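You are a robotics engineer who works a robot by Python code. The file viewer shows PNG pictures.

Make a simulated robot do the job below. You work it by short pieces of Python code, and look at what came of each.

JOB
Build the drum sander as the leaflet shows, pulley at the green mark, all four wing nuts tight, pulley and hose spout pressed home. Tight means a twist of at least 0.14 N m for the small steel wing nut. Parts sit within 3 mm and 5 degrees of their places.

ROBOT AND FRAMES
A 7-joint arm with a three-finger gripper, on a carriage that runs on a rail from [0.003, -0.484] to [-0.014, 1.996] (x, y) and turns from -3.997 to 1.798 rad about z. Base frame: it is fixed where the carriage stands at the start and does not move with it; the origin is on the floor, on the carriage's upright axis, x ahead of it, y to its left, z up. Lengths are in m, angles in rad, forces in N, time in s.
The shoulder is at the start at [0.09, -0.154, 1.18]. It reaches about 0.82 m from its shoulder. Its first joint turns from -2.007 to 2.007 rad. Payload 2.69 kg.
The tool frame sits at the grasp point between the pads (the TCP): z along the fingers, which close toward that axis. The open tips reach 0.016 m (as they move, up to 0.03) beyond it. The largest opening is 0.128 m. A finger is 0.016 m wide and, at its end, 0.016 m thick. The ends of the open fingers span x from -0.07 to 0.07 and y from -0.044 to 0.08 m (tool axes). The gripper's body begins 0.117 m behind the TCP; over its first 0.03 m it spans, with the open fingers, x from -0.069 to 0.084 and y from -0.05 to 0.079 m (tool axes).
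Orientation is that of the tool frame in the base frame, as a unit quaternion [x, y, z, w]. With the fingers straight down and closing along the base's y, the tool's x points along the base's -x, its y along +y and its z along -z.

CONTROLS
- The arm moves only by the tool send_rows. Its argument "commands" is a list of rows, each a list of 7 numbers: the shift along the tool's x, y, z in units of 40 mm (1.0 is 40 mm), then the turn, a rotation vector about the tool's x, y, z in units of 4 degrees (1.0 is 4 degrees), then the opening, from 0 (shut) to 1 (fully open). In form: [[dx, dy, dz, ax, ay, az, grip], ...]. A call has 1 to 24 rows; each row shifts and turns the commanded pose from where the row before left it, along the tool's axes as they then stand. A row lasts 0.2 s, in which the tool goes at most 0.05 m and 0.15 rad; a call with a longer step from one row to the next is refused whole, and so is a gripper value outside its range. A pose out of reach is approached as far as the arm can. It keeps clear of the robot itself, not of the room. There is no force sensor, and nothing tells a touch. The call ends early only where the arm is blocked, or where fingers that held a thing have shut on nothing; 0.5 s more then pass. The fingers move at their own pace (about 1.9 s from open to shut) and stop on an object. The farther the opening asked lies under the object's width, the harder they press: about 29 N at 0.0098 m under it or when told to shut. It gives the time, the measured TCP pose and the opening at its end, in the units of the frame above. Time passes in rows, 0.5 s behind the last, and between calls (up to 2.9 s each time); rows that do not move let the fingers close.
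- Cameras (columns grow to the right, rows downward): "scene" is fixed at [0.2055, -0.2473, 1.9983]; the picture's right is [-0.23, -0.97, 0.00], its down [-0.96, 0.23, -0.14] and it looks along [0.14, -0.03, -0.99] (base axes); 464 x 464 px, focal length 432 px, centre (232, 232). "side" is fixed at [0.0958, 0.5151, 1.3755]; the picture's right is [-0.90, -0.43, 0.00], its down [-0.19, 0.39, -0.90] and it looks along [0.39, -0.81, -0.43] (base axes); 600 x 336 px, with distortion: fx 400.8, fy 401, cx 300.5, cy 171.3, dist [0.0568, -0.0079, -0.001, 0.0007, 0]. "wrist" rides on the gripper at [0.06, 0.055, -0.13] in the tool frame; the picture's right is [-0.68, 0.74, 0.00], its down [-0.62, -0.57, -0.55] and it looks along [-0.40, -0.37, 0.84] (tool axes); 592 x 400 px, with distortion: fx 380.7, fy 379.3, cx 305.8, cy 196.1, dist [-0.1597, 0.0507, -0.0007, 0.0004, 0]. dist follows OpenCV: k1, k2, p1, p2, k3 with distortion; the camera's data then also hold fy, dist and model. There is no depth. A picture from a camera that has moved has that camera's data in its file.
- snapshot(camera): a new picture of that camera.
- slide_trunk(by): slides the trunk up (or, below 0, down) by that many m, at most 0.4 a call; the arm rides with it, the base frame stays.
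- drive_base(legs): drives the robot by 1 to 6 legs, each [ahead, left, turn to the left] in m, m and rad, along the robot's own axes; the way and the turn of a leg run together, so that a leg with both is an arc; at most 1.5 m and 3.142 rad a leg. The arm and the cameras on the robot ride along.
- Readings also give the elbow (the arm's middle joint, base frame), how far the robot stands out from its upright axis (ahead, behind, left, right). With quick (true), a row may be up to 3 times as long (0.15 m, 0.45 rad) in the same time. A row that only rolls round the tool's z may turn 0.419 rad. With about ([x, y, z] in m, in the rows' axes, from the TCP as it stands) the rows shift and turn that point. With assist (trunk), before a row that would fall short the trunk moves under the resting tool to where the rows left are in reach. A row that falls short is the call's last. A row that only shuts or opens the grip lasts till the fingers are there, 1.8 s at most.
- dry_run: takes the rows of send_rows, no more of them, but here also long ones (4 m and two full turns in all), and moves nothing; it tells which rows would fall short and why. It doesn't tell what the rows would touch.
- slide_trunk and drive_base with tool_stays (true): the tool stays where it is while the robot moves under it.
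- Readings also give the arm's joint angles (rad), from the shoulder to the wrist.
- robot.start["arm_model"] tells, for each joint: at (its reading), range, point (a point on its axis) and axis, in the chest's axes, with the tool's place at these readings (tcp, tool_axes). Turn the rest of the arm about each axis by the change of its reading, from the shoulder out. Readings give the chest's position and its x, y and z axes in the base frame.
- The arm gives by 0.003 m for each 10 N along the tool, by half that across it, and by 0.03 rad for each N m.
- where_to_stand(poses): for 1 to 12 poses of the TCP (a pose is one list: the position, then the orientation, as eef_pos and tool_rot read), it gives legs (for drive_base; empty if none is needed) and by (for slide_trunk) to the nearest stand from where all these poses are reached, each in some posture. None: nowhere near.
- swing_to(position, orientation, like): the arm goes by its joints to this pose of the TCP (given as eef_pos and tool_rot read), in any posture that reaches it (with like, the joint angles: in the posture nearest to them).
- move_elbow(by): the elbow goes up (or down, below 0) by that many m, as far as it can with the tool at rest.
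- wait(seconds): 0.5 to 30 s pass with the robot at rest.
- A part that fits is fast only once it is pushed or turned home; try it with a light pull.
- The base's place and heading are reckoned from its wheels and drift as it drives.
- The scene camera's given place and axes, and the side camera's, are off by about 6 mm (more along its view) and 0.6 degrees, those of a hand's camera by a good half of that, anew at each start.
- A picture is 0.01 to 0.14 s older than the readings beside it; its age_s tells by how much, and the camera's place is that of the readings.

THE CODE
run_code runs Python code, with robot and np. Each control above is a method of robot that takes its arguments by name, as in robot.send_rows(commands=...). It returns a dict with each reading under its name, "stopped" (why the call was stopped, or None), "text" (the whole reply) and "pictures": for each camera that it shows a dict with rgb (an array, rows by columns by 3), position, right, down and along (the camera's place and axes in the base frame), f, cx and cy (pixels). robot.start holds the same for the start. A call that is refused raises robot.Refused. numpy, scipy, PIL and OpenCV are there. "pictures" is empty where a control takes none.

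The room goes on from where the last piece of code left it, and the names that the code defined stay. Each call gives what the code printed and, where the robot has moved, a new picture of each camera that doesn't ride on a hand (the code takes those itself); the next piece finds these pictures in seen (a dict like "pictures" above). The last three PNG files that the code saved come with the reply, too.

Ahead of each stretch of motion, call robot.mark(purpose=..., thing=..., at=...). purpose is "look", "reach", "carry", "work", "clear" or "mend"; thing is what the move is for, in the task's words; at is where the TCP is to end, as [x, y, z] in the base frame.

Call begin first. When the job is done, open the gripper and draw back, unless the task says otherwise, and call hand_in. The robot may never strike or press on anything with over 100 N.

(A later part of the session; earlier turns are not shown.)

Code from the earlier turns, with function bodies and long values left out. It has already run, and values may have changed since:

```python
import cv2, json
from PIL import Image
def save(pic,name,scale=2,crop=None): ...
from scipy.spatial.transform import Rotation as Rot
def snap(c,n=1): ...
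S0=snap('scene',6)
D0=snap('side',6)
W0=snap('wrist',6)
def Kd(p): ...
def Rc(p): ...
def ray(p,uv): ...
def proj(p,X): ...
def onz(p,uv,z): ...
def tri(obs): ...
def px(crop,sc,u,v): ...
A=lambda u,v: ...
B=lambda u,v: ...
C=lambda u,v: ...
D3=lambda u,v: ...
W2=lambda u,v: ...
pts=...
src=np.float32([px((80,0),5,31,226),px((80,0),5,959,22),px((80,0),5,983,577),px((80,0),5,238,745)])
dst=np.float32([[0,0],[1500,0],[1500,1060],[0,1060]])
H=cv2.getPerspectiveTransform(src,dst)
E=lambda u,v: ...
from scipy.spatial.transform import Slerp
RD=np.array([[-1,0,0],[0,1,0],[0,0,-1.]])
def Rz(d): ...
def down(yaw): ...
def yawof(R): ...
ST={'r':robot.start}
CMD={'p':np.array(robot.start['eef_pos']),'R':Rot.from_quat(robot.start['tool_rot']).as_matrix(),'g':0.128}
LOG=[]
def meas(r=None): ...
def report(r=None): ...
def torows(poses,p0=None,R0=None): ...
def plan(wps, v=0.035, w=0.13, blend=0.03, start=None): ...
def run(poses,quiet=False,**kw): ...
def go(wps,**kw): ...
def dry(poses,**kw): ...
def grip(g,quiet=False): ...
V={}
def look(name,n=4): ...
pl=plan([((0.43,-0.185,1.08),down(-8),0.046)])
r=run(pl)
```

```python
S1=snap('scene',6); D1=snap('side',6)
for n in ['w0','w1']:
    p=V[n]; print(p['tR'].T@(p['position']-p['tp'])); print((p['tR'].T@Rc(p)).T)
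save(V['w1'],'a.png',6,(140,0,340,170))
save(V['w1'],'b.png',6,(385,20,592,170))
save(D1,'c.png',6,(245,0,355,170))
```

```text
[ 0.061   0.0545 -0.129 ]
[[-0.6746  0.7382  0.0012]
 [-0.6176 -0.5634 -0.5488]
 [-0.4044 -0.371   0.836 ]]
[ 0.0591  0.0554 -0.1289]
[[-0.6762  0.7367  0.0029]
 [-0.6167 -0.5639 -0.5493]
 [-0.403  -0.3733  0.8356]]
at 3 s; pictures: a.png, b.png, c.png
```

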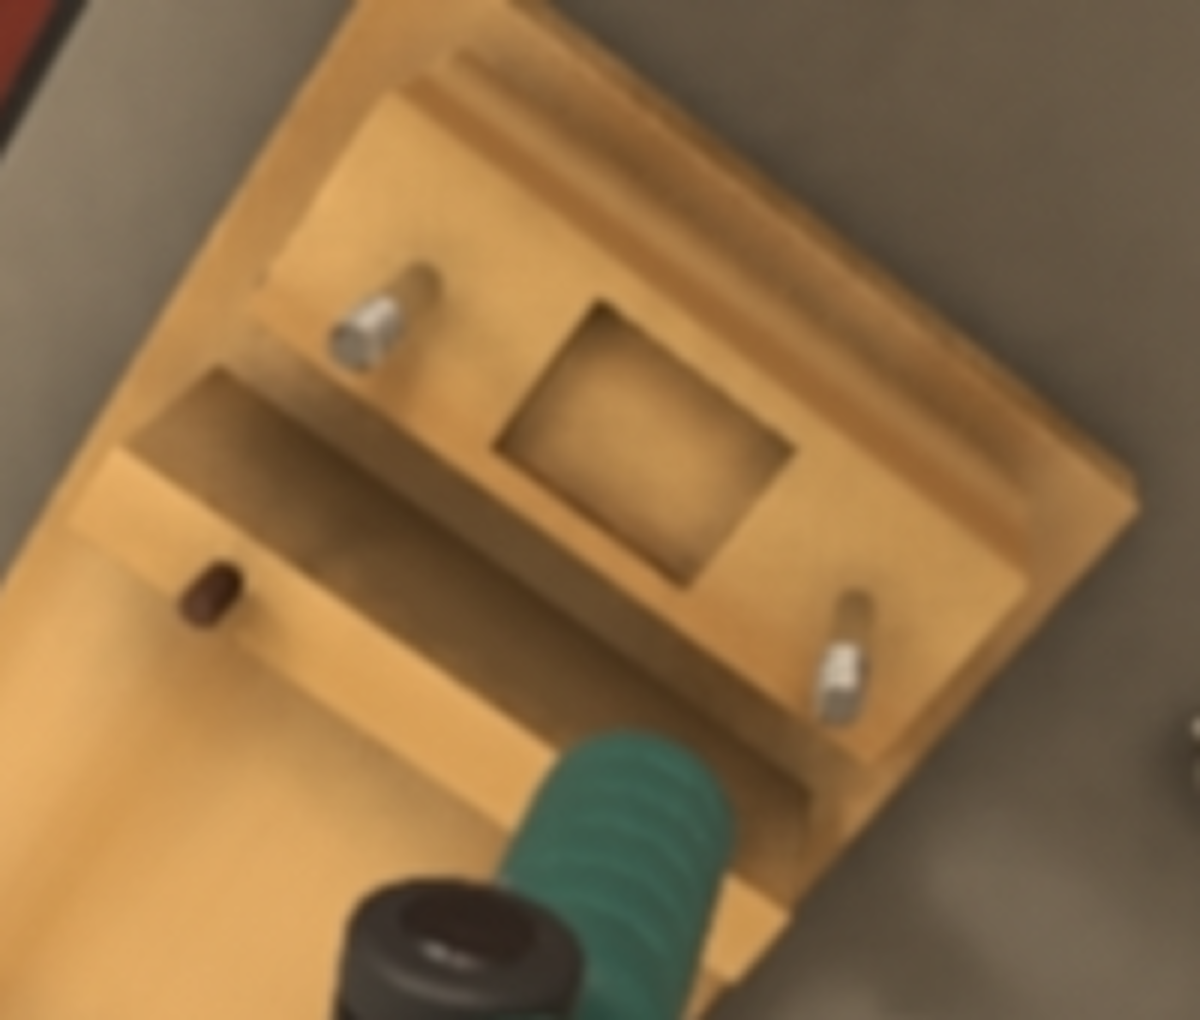

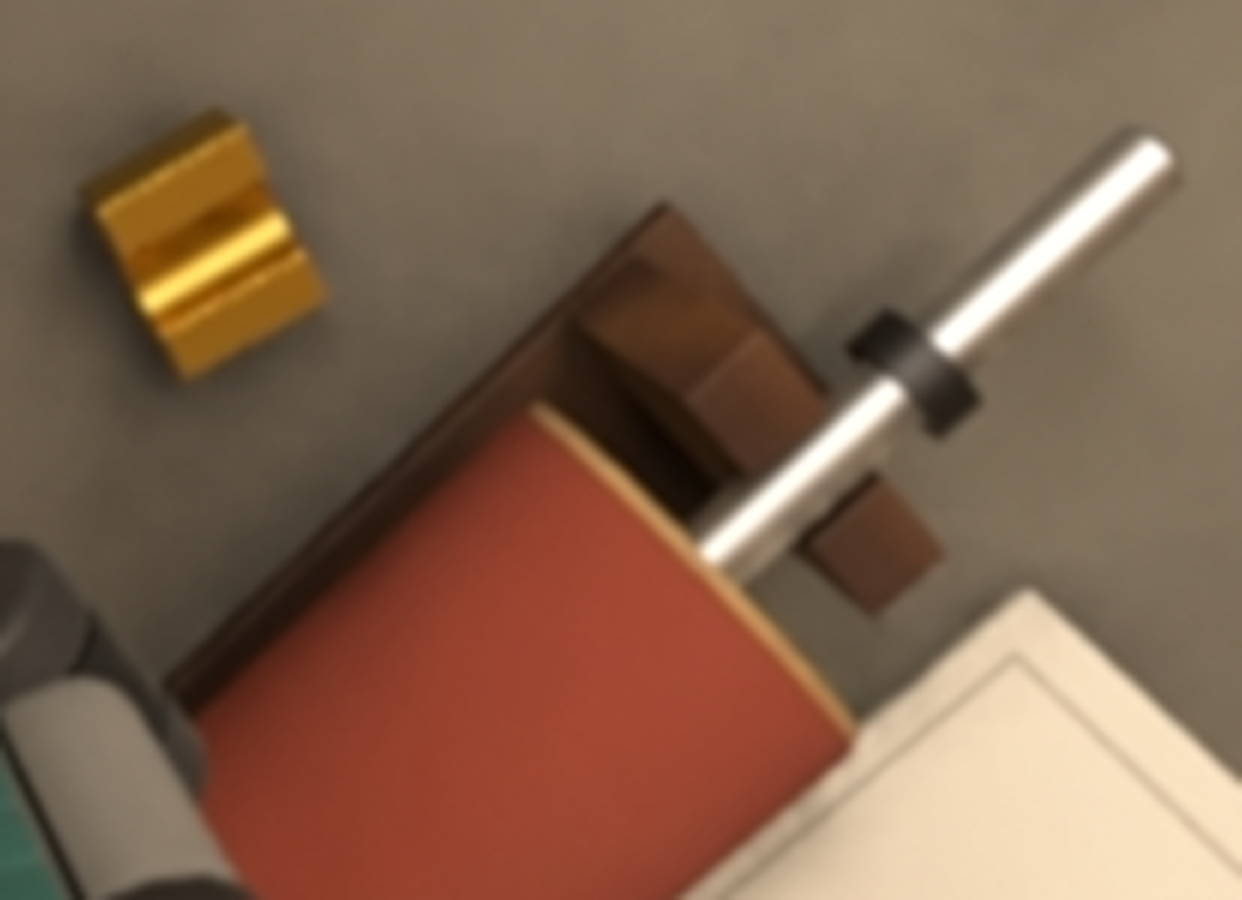

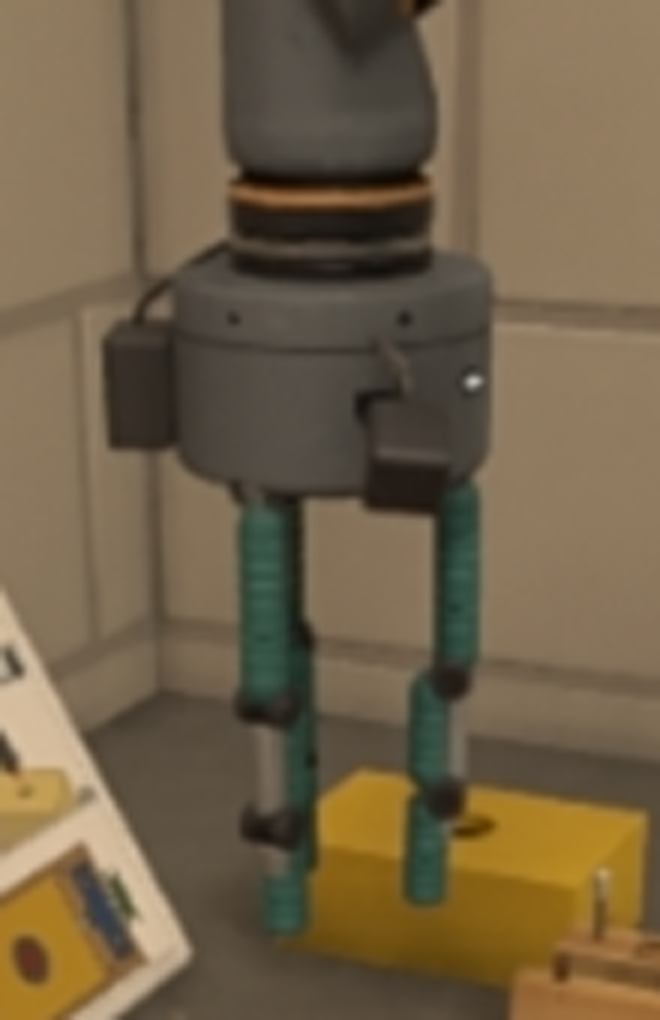

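```python
AM=robot.start['arm_model']
def fk(q,r=None,allp=False):
    R=np.eye(3);t=np.zeros(3);pts=[];axs=[]
    for i in range(7):
        a=np.array(AM['axis'][i]);a=a/np.linalg.norm(a);c=np.array(AM['point'][i])
        pts.append(R@c+t);axs.append(R@a)
        Q=Rot.from_rotvec(a*(q[i]-AM['at'][i])).as_matrix()
        t=R@(c-Q@c)+t;R=R@Q
    p=R@np.array(AM['tcp'])+t; T=R@np.array(AM['tool_axes']).T
    if r is not None:
        Cx=np.array(r['chest axes']).T;c=np.array(r['chest position']);p=Cx@p+c;T=Cx@T;pts=[Cx@x+c for x in pts];axs=[Cx@x for x in axs]
    return (p,T,pts,axs) if allp else (p,T)
def cmpv(names):
    R00=None
    for n in names:
        p=V[n]; f,F=fk(p['rd']['joint angles'],p['rd'])
        for lab,(tp,tR) in {'read':(p['tp'],p['tR']),'fk':(f,F),'cmd':(p['cmd']['p'],p['cmd']['R'])}.items():
            M=tR.T@Rc(p)
            if R00 is None: R00=M
            print(n,lab,(1000*tR.T@(p['position']-tp)).round(1),(1000*Rot.from_matrix(M@R00.T).as_rotvec()).round(1),tp)
cmpv(['w0','w1'])
F1=lambda u,v:px((385,20),6,u,v)
c=[onz(V['w1'],F1(*u),0.882) for u in [(95,210),(243,120),(329,299),(187,381)]]
print(np.array(c),np.mean(c,0)); 
for i in range(4): d=c[(i+1)%4]-c[i]; print(np.linalg.norm(d),np.degrees(np.arctan2(d[1],d[0])))
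```

```text
w0 read [  61.    54.5 -129. ] [0. 0. 0.] [ 0.2199 -0.3613  1.2316]
w0 fk [  59.9   53.9 -128.2] [-0.5 -1.3  2.6] [ 0.2188 -0.3606  1.2323]
w0 cmd [  61.    54.5 -129. ] [0. 0. 0.] [ 0.2199 -0.3613  1.2316]
w1 read [  59.1   55.4 -128.9] [1.7 0.6 2.2] [ 0.4288 -0.1841  1.0789]
w1 fk [  58.5   54.  -127.6] [-0.7 -0.9  0.7] [ 0.4281 -0.183   1.0803]
w1 cmd [  60.6   56.2 -127.7] [ 3.6  0.5 -1.3] [ 0.43  -0.185  1.08 ]
[[ 0.4836 -0.1258  0.882 ]
 [ 0.4901 -0.1032  0.882 ]
 [ 0.5185 -0.1119  0.882 ]
 [ 0.5118 -0.1341  0.882 ]] [ 0.501  -0.1187  0.882 ]
0.023503697031273734 73.72653437000723
0.02967536191999587 -17.05513711350428
0.02313987789664203 -106.77710764430745
0.029469225829984798 163.64851592319744
at 3 s; pictures: none, as the robot has not moved
```

```python
R=down(-16.5); tgt=np.array([0.502,-0.119,0])-R[:,1]*0.0046
go([((tgt[0],tgt[1],0.995),R,None),((tgt[0],tgt[1],0.95),R,None)])
save(look('w2'),'a.png',2); cmpv(['w0','w1','w2'])
S2=snap('scene',6); D2=snap('side',6)
save(D2,'b.png',8,(220,160,310,250))
```

```text
t 4.5 p [ 0.5009 -0.1221  0.9484] yaw -16.33 err mm [ 0.2  1.3 -1.6] rot err mrad [ 2.  -0.3  3.1] w 0.0456 q [0.499, -0.342, 0.548, 2.173, -0.122, 0.487, 0.003] chest z 1.2008 stopped None
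w0 read [  61.    54.5 -129. ] [0. 0. 0.] [ 0.2199 -0.3613  1.2316]
w0 fk [  59.9   53.9 -128.2] [-0.5 -1.3  2.6] [ 0.2188 -0.3606  1.2323]
w0 cmd [  61.    54.5 -129. ] [0. 0. 0.] [ 0.2199 -0.3613  1.2316]
w1 read [  59.1   55.4 -128.9] [1.7 0.6 2.2] [ 0.4288 -0.1841  1.0789]
w1 fk [  58.5   54.  -127.6] [-0.7 -0.9  0.7] [ 0.4281 -0.183   1.0803]
w1 cmd [  60.6   56.2 -127.7] [ 3.6  0.5 -1.3] [ 0.43  -0.185  1.08 ]
w2 read [  59.6   53.9 -127.5] [-0.6 -0.9  1.3] [ 0.5009 -0.1221  0.9484]
w2 fk [  59.2   54.  -126.8] [-2.2 -0.9  0.9] [ 0.5004 -0.1224  0.9491]
w2 cmd [  59.9   54.7 -126. ] [-2.6 -0.6 -1.8] [ 0.5007 -0.1234  0.95  ]
at 5 s; pictures: scene, side, a.png, b.png
```

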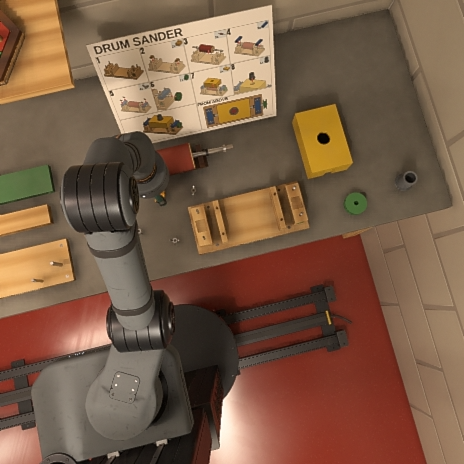

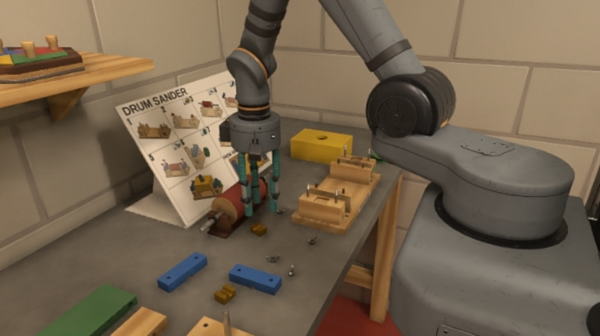

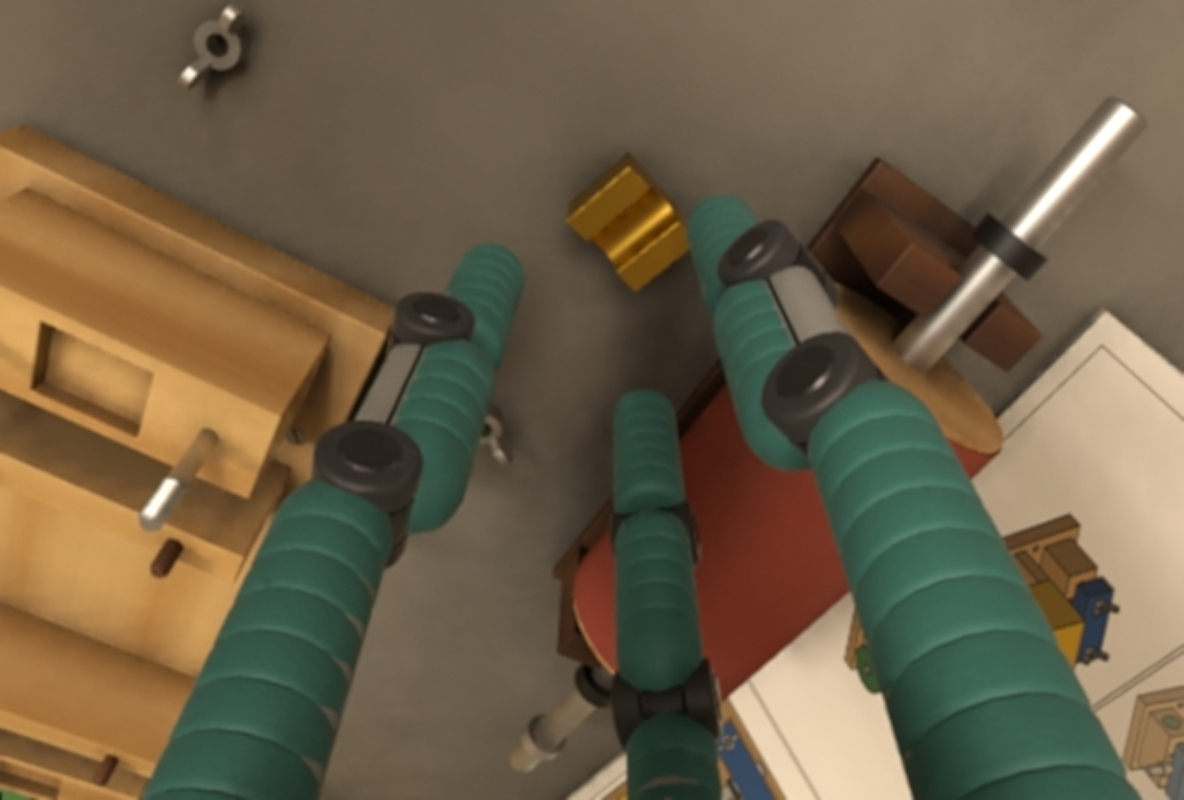

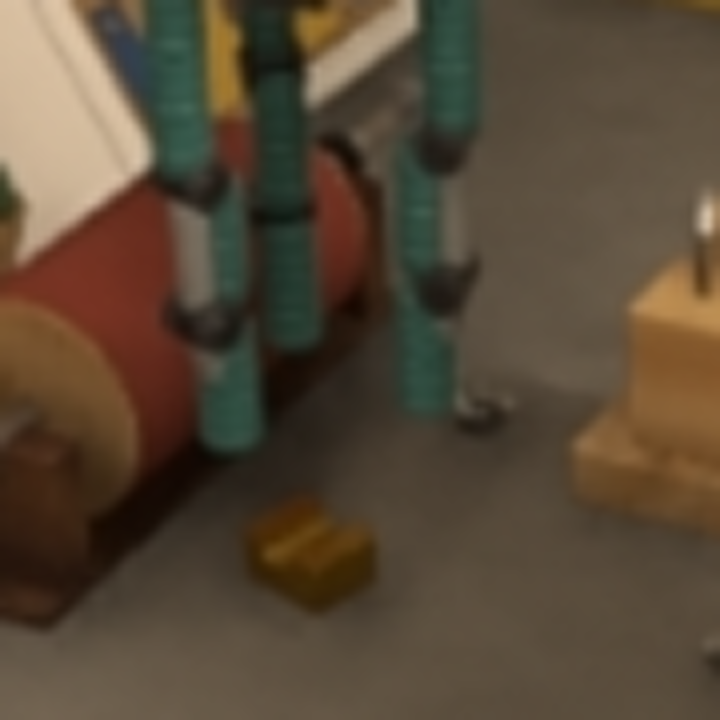

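```python
save(V['w2'],'a.png',6,(0,130,200,300))
save(V['w2'],'b.png',5,(270,35,592,200))
save(V['w2'],'c.png',10,(0,0,140,100))
```

```text
at 5 s; pictures: a.png, b.png, c.png
```

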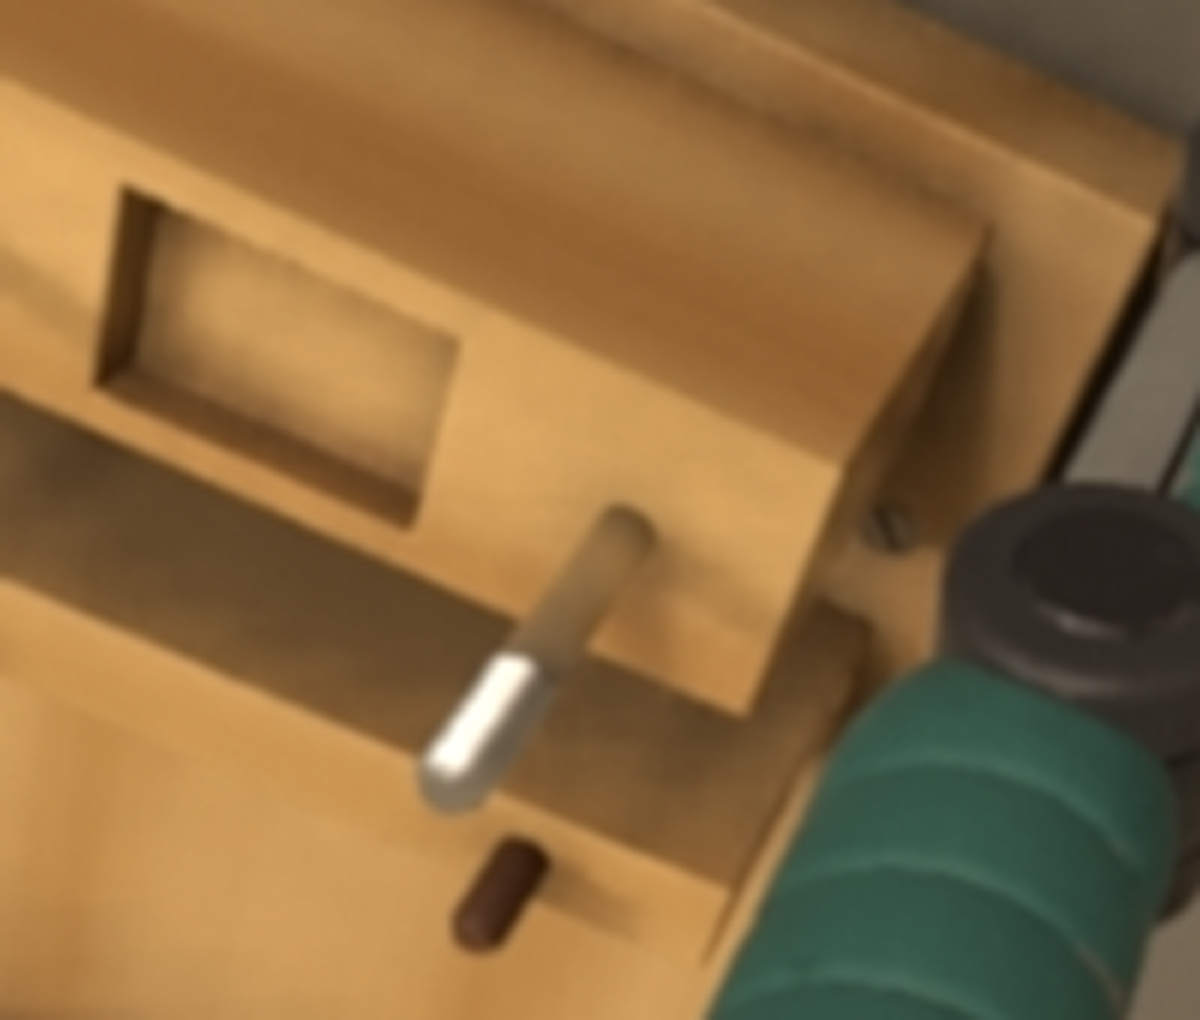

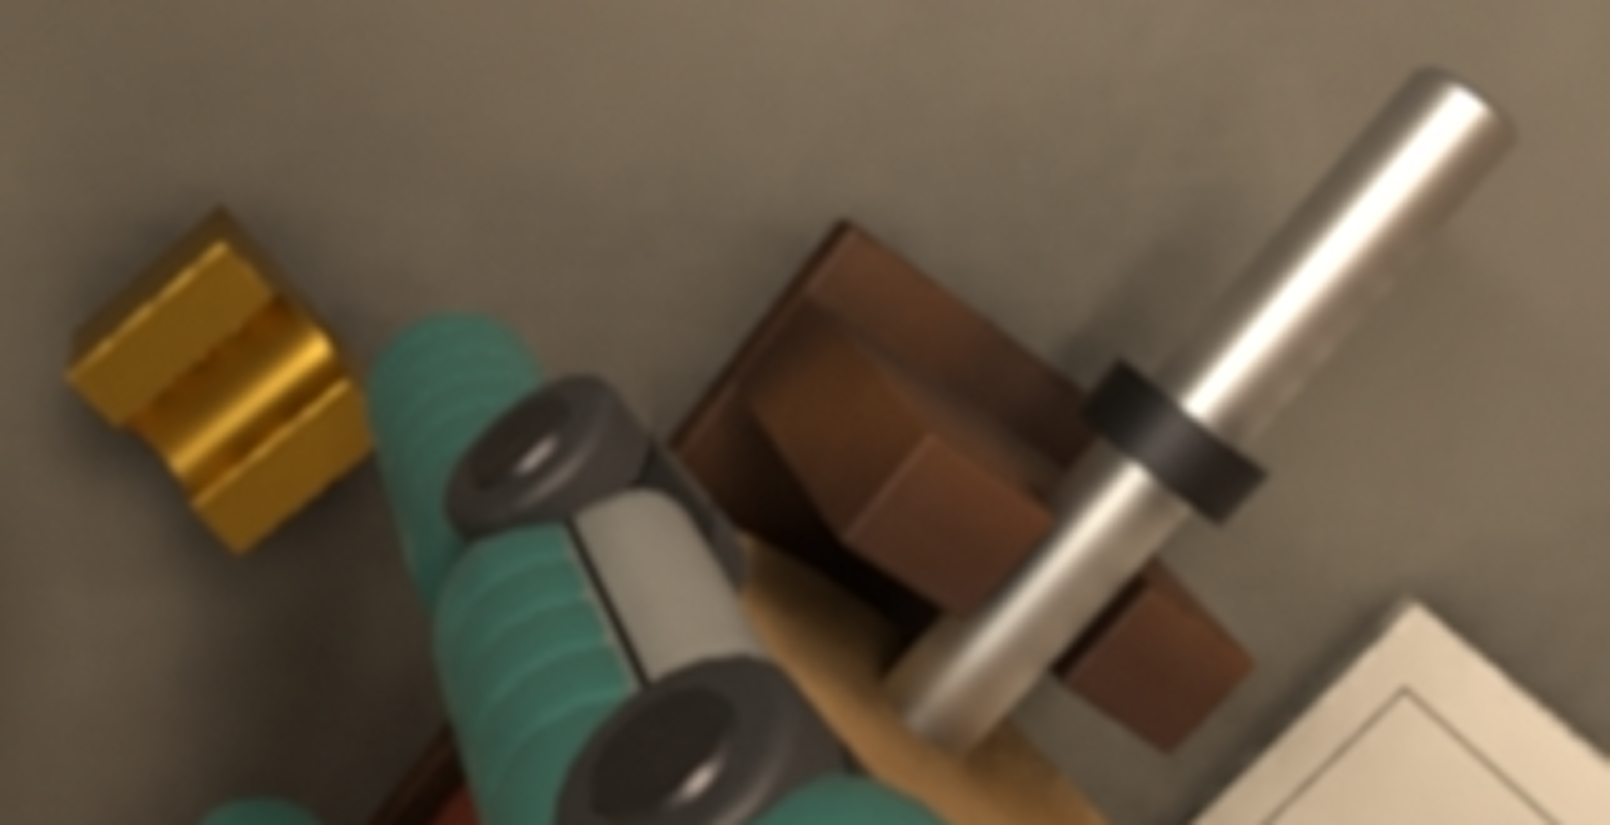

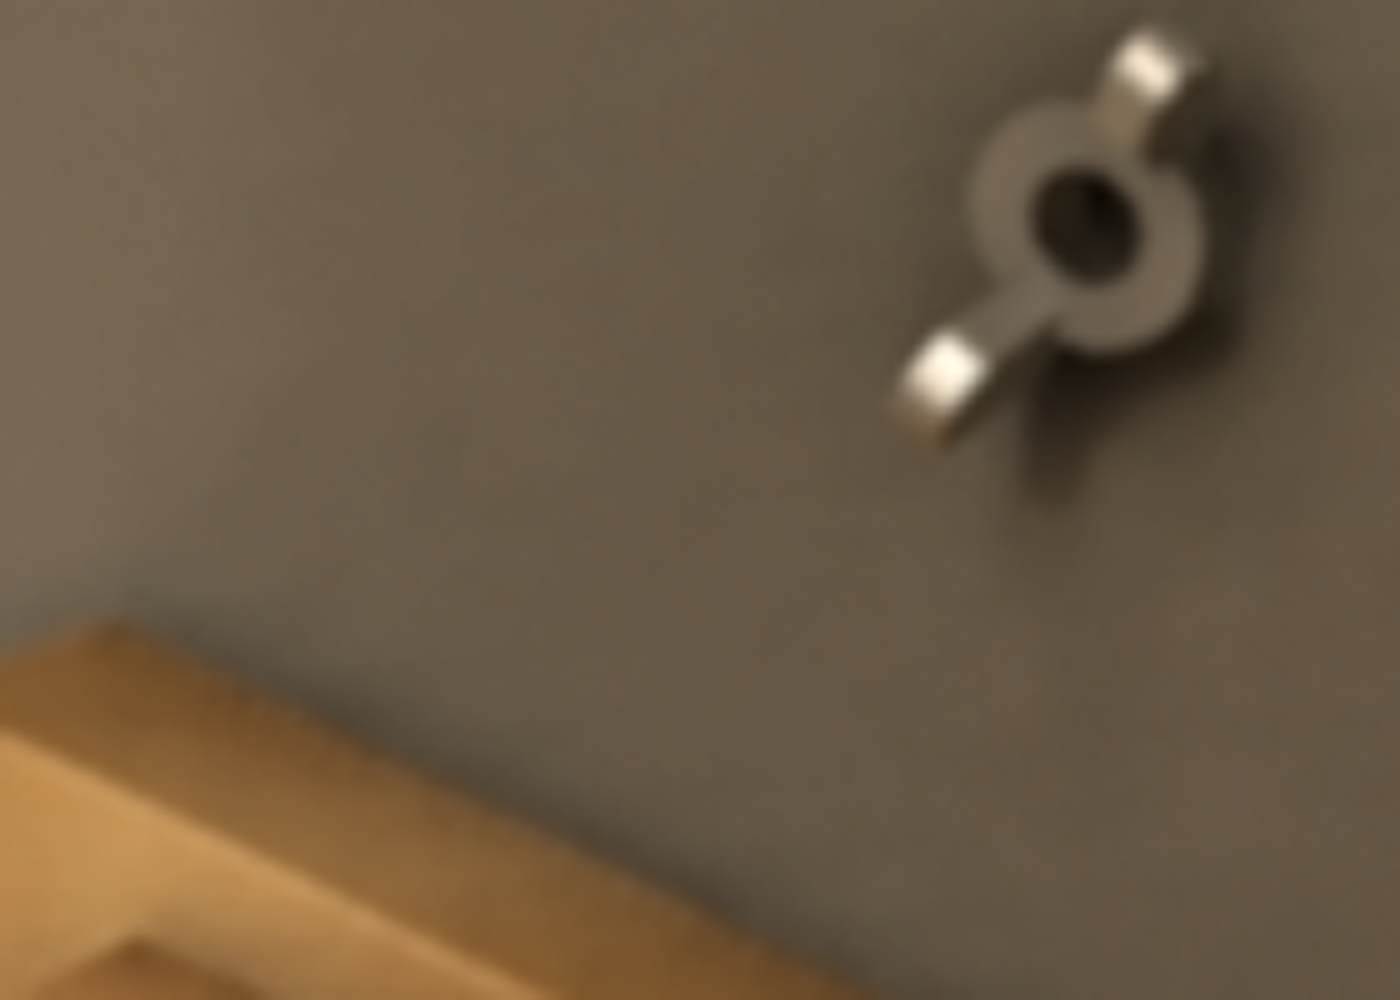

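```python
save(V['w1'],'a.png',5,(20,190,320,400))
save(S1,'b.png',9,(180,175,320,260))
save(D2,'c.png',10,(285,120,400,240))
```

```text
at 5 s; pictures: a.png, b.png, c.png
```

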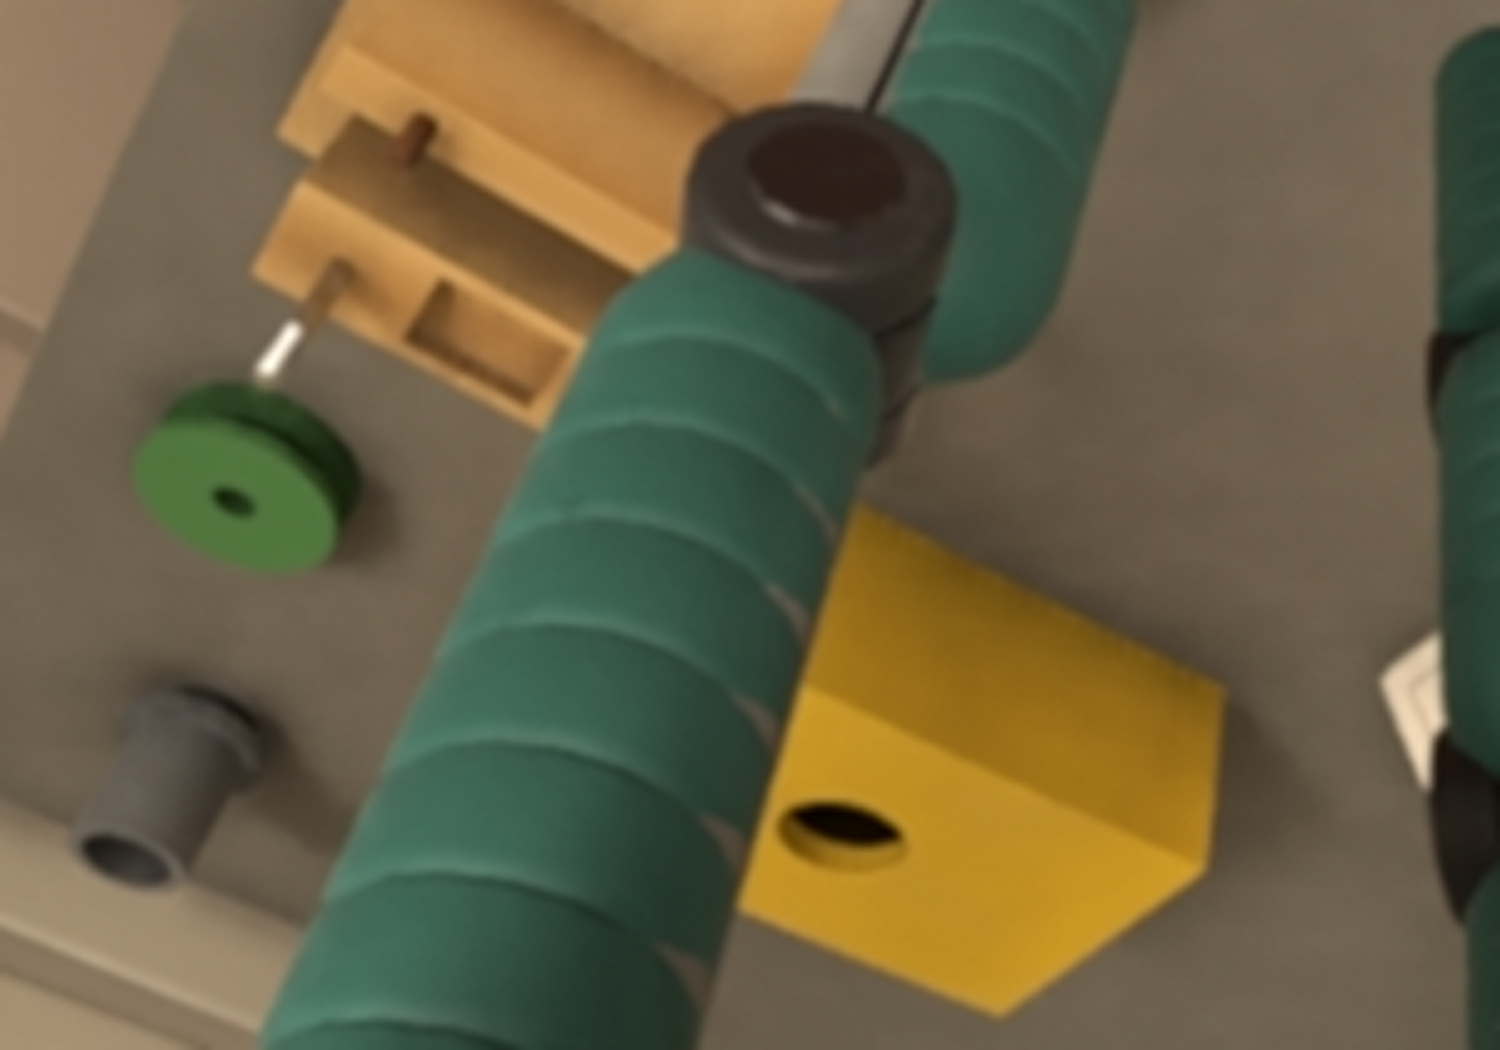

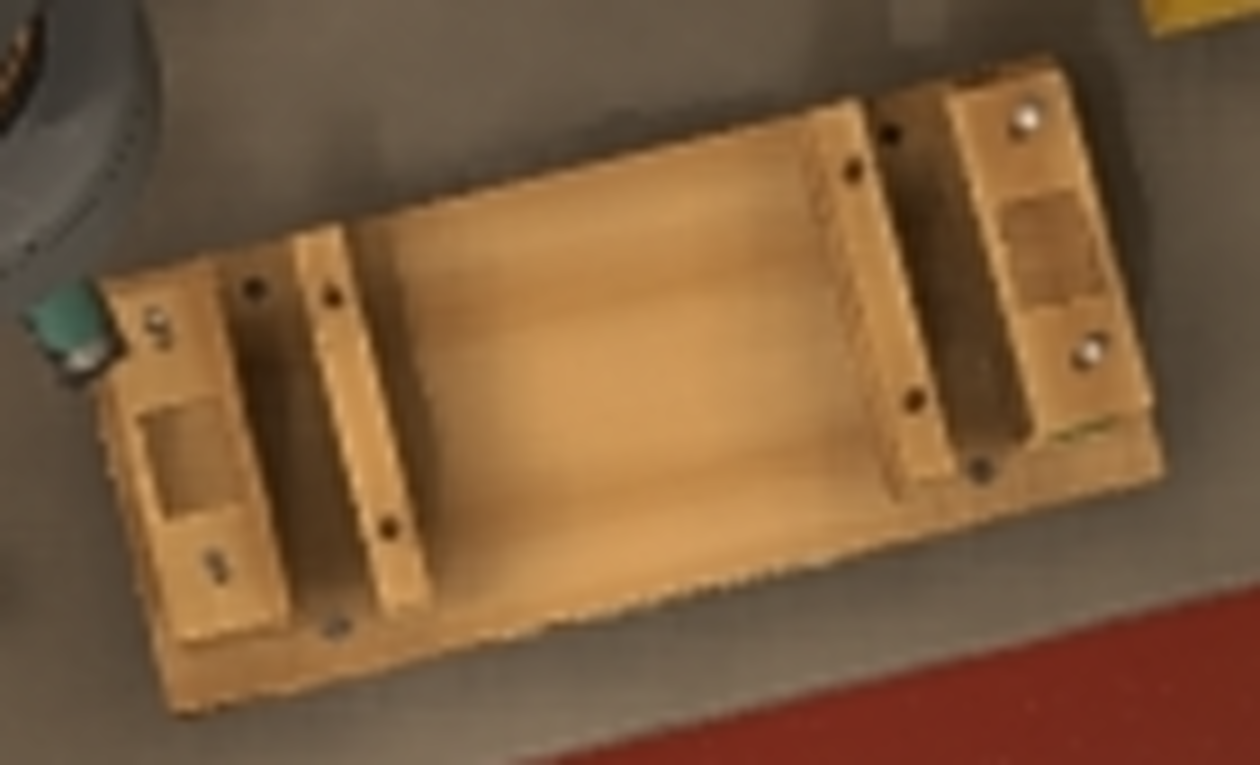

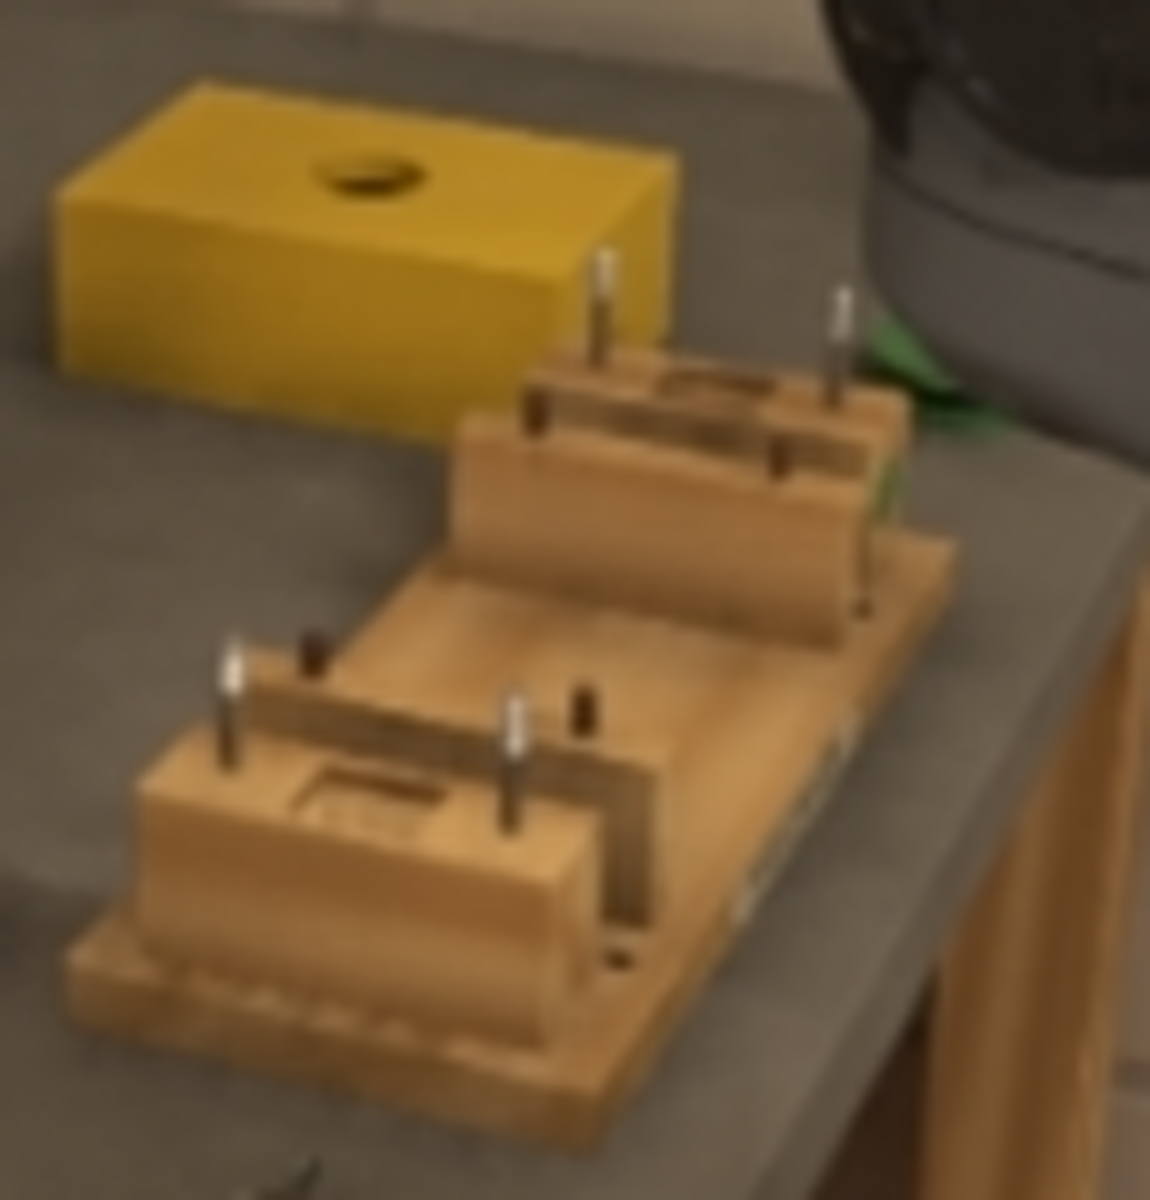

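```python
from scipy.optimize import least_squares
from scipy.ndimage import map_coordinates
OBS=[]
def add(view,crop,sc,d,sig=0.35):
    for k,uv in d.items(): OBS.append((view,k,np.array(px(crop,sc,*uv)),sig))
add('w1',(140,0),6,{'pk:Lno':(601,297),'pk:Lfo':(798,451),'pk:Lfi':(686,591),'pk:Lni':(491,446),'st:Ln':(354,347),'st:Lf':(838,703),'sb:Ln':(421,284),'sb:Lf':(855,608),'pl:Lf':(1142,507),'bk:Lfo':(1030,582),'bk:Lno':(392,90),'dt:Ln':(200,609),'wl:Lno':(121,441),'wl:Lfo':(790,915)})
add('w1',(385,20),6,{'s1a':(95,210),'s1b':(243,120),'s1c':(329,299),'s1d':(187,381),'lf':(1017,654),'cr1':(945,553),'cr2':(877,617),'cr3':(757,332),'T:cr0':(667,198)})
add('w1',(20,190),5,{'pl:Rn':(277,133),'bk:Rno':(251,270),'bk:Rni':(304,181),'pk:Rni':(441,279),'pk:Rno':(405,337),'pk:Rfo':(530,408),'pk:Rfi':(569,350),'pul':(233,501),'hh':(842,835),'h1':(1206,871),'h2':(1001,1018),'T:h1b':(1227,688),'spt':(127,859),'dt:Rn':(403,156)})
add('w2',(0,130),6,{'pk:Lno':(122,182),'pk:Lfo':(461,340),'pk:Lfi':(414,531),'pk:Lni':(92,386),'pb:Lni':(133,368),'st:Lf':(451,783),'sb:Lf':(627,533),'bk:Lfo':(840,468),'bk:Lfi':(746,716),'pl:Lf':(1153,224),'dt:Lf':(479,927),'sc:Lf':(889,527),'wl:Lfo':(729,890)})
add('w2',(270,35),5,{'s1a':(66,378),'s1b':(223,240),'s1d':(238,557),'T:s1bb':(221,203),'lf':(1405,688),'cr1':(1256,664),'cr2':(1169,755),'cr3':(930,434),'T:cr0':(843,216)})
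add('w2',(0,0),10,{'n2':(1085,226),'tb:Ln':(117,620)})
add('w0',(180,110),5,{'pl:Rn':(566,209),'pk:Rni':(792,332),'pk:Rfi':(859,395),'pk:Rfo':(795,443),'pk:Rno':(729,381),'bk:Rno':(624,305),'bk:Rfi':(952,463),'sc:Rn':(737,130),'pul':(329,545),'h1':(1099,905),'h3':(524,816),'h4':(784,635),'T:h4b':(772,518),'spt':(97,875)})
add('w0',(400,0),5,{'n2':(631,44),'pl:Ln':(362,22),'bk:Lno':(443,125)})
add('scene',(180,175),9,{'pl:Ln':(172,716),'pl:Rn':(1166,473),'sc:Ln':(335,625),'sc:Lf':(254,290),'sc:Rn':(981,468),'sc:Rf':(891,133),'pk:Lfo':(139,414),'pk:Lno':(164,519),'pk:Rfi':(1001,204),'pk:Rno':(1104,289),'bk:Rni':(1035,431),'bk:Rfi':(947,97),'wl:Rfo':(859,99),'wl:Lfo':(294,237)})
add('scene',(180,95),6,{'hh':(861,261),'pul':(1057,648),'h1':(692,111),'h2':(934,54),'h3':(1039,402),'h4':(790,467),'T:h4b':(771,505),'T:h1b':(672,166)})
add('scene',(60,130),7,{'n1':(934,422),'n2':(803,773),'n3':(550,707),'n4':(525,851),'cB1':(340,662),'cB2':(379,836),'cA1':(101,440),'cA2':(280,421)})
add('scene',(330,140),6,{'spt':(482,227)})
add('scene',(80,0),5,{'lfTL':(31,226),'lfTR':(959,22)},0.5)
add('side',(100,50),3,{'lfTL':(45,170),'lfTR':(390,61)},0.6)
add('side',(285,120),10,{'hh':(370,174),'h1':(55,196),'h2':(203,82),'h3':(682,156),'h4':(556,282),'T:h1b':(60,372),'pl:Rn':(958,545),'pl:Ln':(598,1092),'pl:Lf':(68,959),'bk:Lfo':(138,786),'bk:Lno':(553,882),'sc:Ln':(619,959),'sc:Rn':(862,608),'pk:Lfi':(322,766),'pk:Lni':(450,791),'st:Lf':(232,640),'st:Ln':(517,695),'st:Rf':(604,247),'st:Rn':(843,287)},0.45)
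add('side',(230,120),6,{'pul':(911,205),'spt':(938,46),'n3':(260,829)})
add('side',(145,165),6,{'cA1':(141,676),'cA2':(307,555),'cB1':(566,630),'cB2':(757,690)})
# finger tips (centre of end face) in the side camera
add('side',(385,0),8,{'F:w0:0':(313,537),'F:w0:1':(152,441),'F:w0:2':(643,477)},0.5)
add('side',(245,0),6,{'F:w1:0':(288,930),'F:w1:2':(426,898)},0.5)
add('side',(220,160),8,{'F:w2:0':(233,437),'F:w2:1':(297,338),'F:w2:2':(427,404)},0.5)
FA=np.radians([90,210,330])
MNT_p=np.array([0.0597,0.0545,-0.1284]); MNT_R=Rot.from_matrix([V[n]['tR'].T@Rc(V[n]) for n in V]).mean().as_matrix()
def mkcam(p,pos,R):
    q=dict(p);q['position']=pos;q['right'],q['down'],q['along']=R.T;return q
def finger_edges(name,mp,mR,zr):
    p=V[name]; c=mkcam(p,mp,mR); im=p['rgb'].astype(float); T=im[...,1]-im[...,0]; out=[]
    rho=p['rd']['gripper_width']/2+0.008
    for i,a in enumerate(FA):
        ax=rho*np.array([np.cos(a),np.sin(a)]); d=ax-mp[:2]; D=np.linalg.norm(d); d/=D; n=np.array([-d[1],d[0]])
        for sg in(1,-1):
            for z in np.linspace(*zr,6):
                e=ax+0.008*(sg*n*np.sqrt(1-(0.008/D)**2)-d*0.008/D)
                u=proj(c,[*e,z]); t=proj(c,[*e,z+0.001])-u; t/=np.linalg.norm(t); m=np.array([-t[1],t[0]])
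                if m@(u-proj(c,[*ax,z]))<0: m=-m
                s=np.arange(-9,9.01,0.25); f=map_coordinates(T,[u[1]+s*m[1],u[0]+s*m[0]],order=3)
                g=np.gradient(f); k=np.argmin(g)
                if k<12 or k>len(s)-13 or f[k-12]<10 or f[k+12]>0: continue
                w=-g[k-10:k+11].clip(None,0); out.append((name,i,u+m*(w@s[k-10:k+11])/w.sum()))
    return out
FE=finger_edges('w0',MNT_p,MNT_R,(-0.004,0.011))+finger_edges('w1',MNT_p,MNT_R,(0.010,0.025))+finger_edges('w2',MNT_p,MNT_R,(0.010,0.025))
print(len(FE))
PAR0=dict(bx=.39,by=-.333,byaw=0.,L=.122,s=.034,zb=.93,pkx=.016,pky=.013,zpb=.925,zst=.965,zpl=.885,plx=.064,ply=.145,zt=.868,bkx=.05,bky=.017,dx=.033,dy=.075,zd=.945,wx=.054,wyo=.082,zw=.93,scx=.05,scy=.095,fr=.008,rho0=.008,tip0=.016,tip1=.03)
def modelpt(k,P):
    t,c=k.split(':'); sy=1 if c[0]=='L' else -1; sx=1 if c[1]=='f' else -1; o=(1 if c[2]=='o' else -1) if len(c)>2 else 0
    x,y,z={'pk':(P['pkx'],P['L']+o*P['pky'],P['zb']),'pb':(P['pkx'],P['L']+o*P['pky'],P['zpb']),'st':(P['s'],P['L'],P['zst']),'sb':(P['s'],P['L'],P['zb']),'pl':(P['plx'],P['ply'],P['zpl']),'tb':(P['plx'],P['ply'],P['zt']),'bk':(P['bkx'],P['L']+o*P['bky'],P['zb']),'dt':(P['dx'],P['dy'],P['zd']),'wl':(P['wx'],P['wyo'],P['zw']),'sc':(P['scx'],P['scy'],P['zpl']+.0005)}[t]
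    x*=sx;y*=sy;a=P['byaw']; return np.array([P['bx']+x*np.cos(a)-y*np.sin(a),P['by']+x*np.sin(a)+y*np.cos(a),z])
def toolpose(p):
    f,F=fk(p['rd']['joint angles'],p['rd']); Rm=Rc(p)@MNT_R.T
    R=Rot.from_matrix([p['tR'],Rm,F]).mean().as_matrix(); pc=p['position']-R@MNT_p
    return (p['tp']+pc+f+FKOFF)/3,R
FKOFF=np.array([0.0007,-0.0005,-0.0009])
def fproj(K,d,pos,R,X):
    Y=(X-pos)@R; x=Y[...,0]/Y[...,2];y=Y[...,1]/Y[...,2];r2=x*x+y*y;k=1+d[0]*r2+d[1]*r2*r2
    return np.stack([K[0,0]*(x*k+2*d[2]*x*y+d[3]*(r2+2*x*x))+K[0,2],K[1,1]*(y*k+d[2]*(r2+2*y*y)+2*d[3]*x*y)+K[1,2]],-1)
rv=lambda v:Rot.from_rotvec(v).as_matrix()
def BA(show=0.9):
    global CAM,PAR,PT,MP,MR,TP
    raw={'scene':S0,'side':D0,**V}; views=sorted({o[0] for o in OBS}-{'scene','side'})
    free=sorted({o[1] for o in OBS if ':' not in o[1] or o[1][:2]=='T:'}); free=[k for k in free if sum(o[1]==k for o in OBS)>1]
    X0=[tri([(raw[o[0]],tuple(o[2])) for o in OBS if o[1]==k])[0] for k in free]
    tp0={n:toolpose(V[n]) for n in views}; keys=list(PAR0); KD={n:Kd(raw[n]) for n in raw}; R0={n:Rc(raw[n]) for n in('scene','side')}
    fr=np.array([Rc(V[n]).T@ray(V[n],tuple(u))[1] for n,i,u in FE]); fw=np.array([V[n]['rd']['gripper_width']/2 for n,i,u in FE]); fa=FA[[i for n,i,u in FE]]
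    obs=[o for o in OBS if o[1] in free or (':' in o[1] and o[1][:2]!='T:')]
    def unpack(x):
        cams={};tp={}
        for j,n in enumerate(('scene','side')): cams[n]=(raw[n]['position']+x[6*j:6*j+3],rv(x[6*j+3:6*j+6])@R0[n])
        mp=MNT_p+x[12:15];mR=rv(x[15:18])@MNT_R;i=18
        for n in views:
            p=tp0[n][0]+x[i:i+3];R=rv(x[i+3:i+6])@tp0[n][1];i+=6;tp[n]=(p,R);cams[n]=(p+R@mp,R@mR)
        P=dict(zip(keys,x[i:i+len(keys)]));i+=len(keys)
        return cams,tp,mp,mR,P,dict(zip(free,x[i:].reshape(-1,3)))
    def res(x):
        cams,tp,mp,mR,P,pt=unpack(x);r=[]
        for v,k,uv,sg in obs:
            if k in pt: X=pt[k]
            elif k[:2]=='F:':
                _,n,i=k.split(':');w=V[n]['rd']['gripper_width'];rho=w/2+P['rho0'];a=FA[int(i)]
                X=tp[n][0]+tp[n][1]@np.array([rho*np.cos(a),rho*np.sin(a),P['tip0'] if w>.1 else P['tip1']])
            else: X=modelpt(k,P)
            r.append((fproj(*KD[v],*cams[v],X)-uv)/sg)
        d=(fr@mR.T)[:,:2];d/=np.linalg.norm(d,axis=1)[:,None];ax=(fw+P['rho0'])[:,None]*np.c_[np.cos(fa),np.sin(fa)]-mp[:2]
        r.append((np.abs(d[:,0]*ax[:,1]-d[:,1]*ax[:,0])-P['fr'])/0.0003)
        r.append(x[:18]/np.array(([.007]*3+[.01]*3)*2+[.003]*3+[.006]*3))
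        r.append(x[18:18+6*len(views)]/np.array(([.0004]*3+[.0012]*3)*len(views)))
        r.append([(pt[k][2]-P['zt'])/.0003 for k in pt if k[:2]=='T:'])
        r.append([(P[k]-PAR0[k])/{'tip0':.0005,'tip1':.0007,'rho0':.0005}.get(k,.05) for k in keys])
        return np.concatenate(r)
    x0=np.r_[np.zeros(18+6*len(views)),[PAR0[k] for k in keys],np.ravel(X0)]
    so=least_squares(res,x0,x_scale=0.001,loss='soft_l1',f_scale=1.5,max_nfev=40)
    cams,TP,MP,MR,PAR,PT=unpack(so.x); CAM={n:mkcam(raw[n],*cams[n]) for n in cams}
    sd=np.sqrt(np.diag(np.linalg.inv(so.jac.T@so.jac)))
    print('cost',so.cost,len(so.fun),len(x0)); print((1000*so.x[:18+6*len(views)]).reshape(-1,6).round(1)); print('mount sd',(1000*sd[12:18]).round(2))
    i=18+6*len(views); print(' '.join(f'{k}={1000*PAR[k]:.1f}({1000*sd[i+j]:.1f})' for j,k in enumerate(keys)))
    for j,o in enumerate(obs):
        e=so.fun[2*j:2*j+2]*o[3]
        if np.linalg.norm(e)>show: print('  res',o[0],o[1],e.round(2))
    print('finger rms mm',0.3*so.fun[2*len(obs):2*len(obs)+len(FE)].std())
BA()
for k,v in PT.items(): print(k,v)
```

```text
95
cost 88.42789979912597 448 139
[[-2.7  0.9  5.9 -0.2  0.6 -1.7]
 [-0.1  2.9  1.1  9.2  1.2 -1. ]
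 [ 1.7  0.1 -3.6  0.4 -1.4  0.3]
 [-0.   0.1  0.1  0.7 -0.7  0.3]
 [ 0.   0.  -0.3 -0.3 -0.  -0.3]
 [ 0.  -0.1  0.2 -0.2  0.4  0.5]]
mount sd [0.27 0.24 0.89 1.44 1.45 1.12]
bx=391.5(0.4) by=-336.2(0.5) byaw=4.8(1.5) L=125.0(0.2) s=34.0(0.1) zb=921.8(0.9) pkx=15.4(0.1) pky=12.0(0.1) zpb=916.9(1.2) zst=956.0(0.9) zpl=876.2(0.9) plx=64.8(0.2) ply=149.9(0.3) zt=859.1(1.0) bkx=49.7(0.1) bky=16.9(0.1) dx=34.0(0.2) dy=75.9(0.3) zd=932.4(0.9) wx=54.5(0.2) wyo=83.4(0.4) zw=921.9(1.0) scx=52.0(0.2) scy=97.2(0.3) fr=7.7(0.0) rho0=8.2(0.1) tip0=16.0(0.5) tip1=30.2(0.6)
  res w2 pk:Lno [0.87 0.56]
  res w2 pb:Lni [-0.84 -1.45]
  res w2 sb:Lf [ 0.26 -1.01]
  res w0 pl:Rn [0.39 0.86]
  res w0 pk:Rni [-0.42 -1.08]
  res w0 pk:Rno [-1.22 -0.56]
finger rms mm 0.19110009053280685
T:cr0 [ 0.5563 -0.0647  0.8591]
T:h1b [ 0.6255 -0.5191  0.8591]
T:h4b [ 0.4592 -0.521   0.8591]
cA1 [0.5639 0.0997 0.8788]
cA2 [0.5555 0.032  0.8789]
cB1 [0.4584 0.0278 0.8788]
cB2 [0.3905 0.0265 0.8788]
cr1 [ 0.6061 -0.0739  0.9079]
cr2 [ 0.6052 -0.0872  0.9092]
cr3 [ 0.5573 -0.0744  0.9062]
h1 [ 0.625  -0.5189  0.9209]
h2 [ 0.6266 -0.6301  0.9202]
h3 [ 0.4613 -0.6325  0.9191]
h4 [ 0.4598 -0.5207  0.9189]
hh [ 0.5418 -0.5736  0.9204]
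lf [ 0.6607 -0.0693  0.8699]
lfTL [ 0.8056 -0.062   1.1248]
lfTR [ 0.8069 -0.4833  1.1216]
n2 [ 0.3784 -0.1318  0.8666]
n3 [ 0.4254 -0.0435  0.8665]
pul [ 0.3611 -0.6246  0.8762]
s1a [ 0.4861 -0.1262  0.8731]
s1b [ 0.4927 -0.1029  0.874 ]
s1d [ 0.5146 -0.1346  0.8748]
spt [ 0.3879 -0.7681  0.9118]
at 5 s; pictures: none, as the robot has not moved
```

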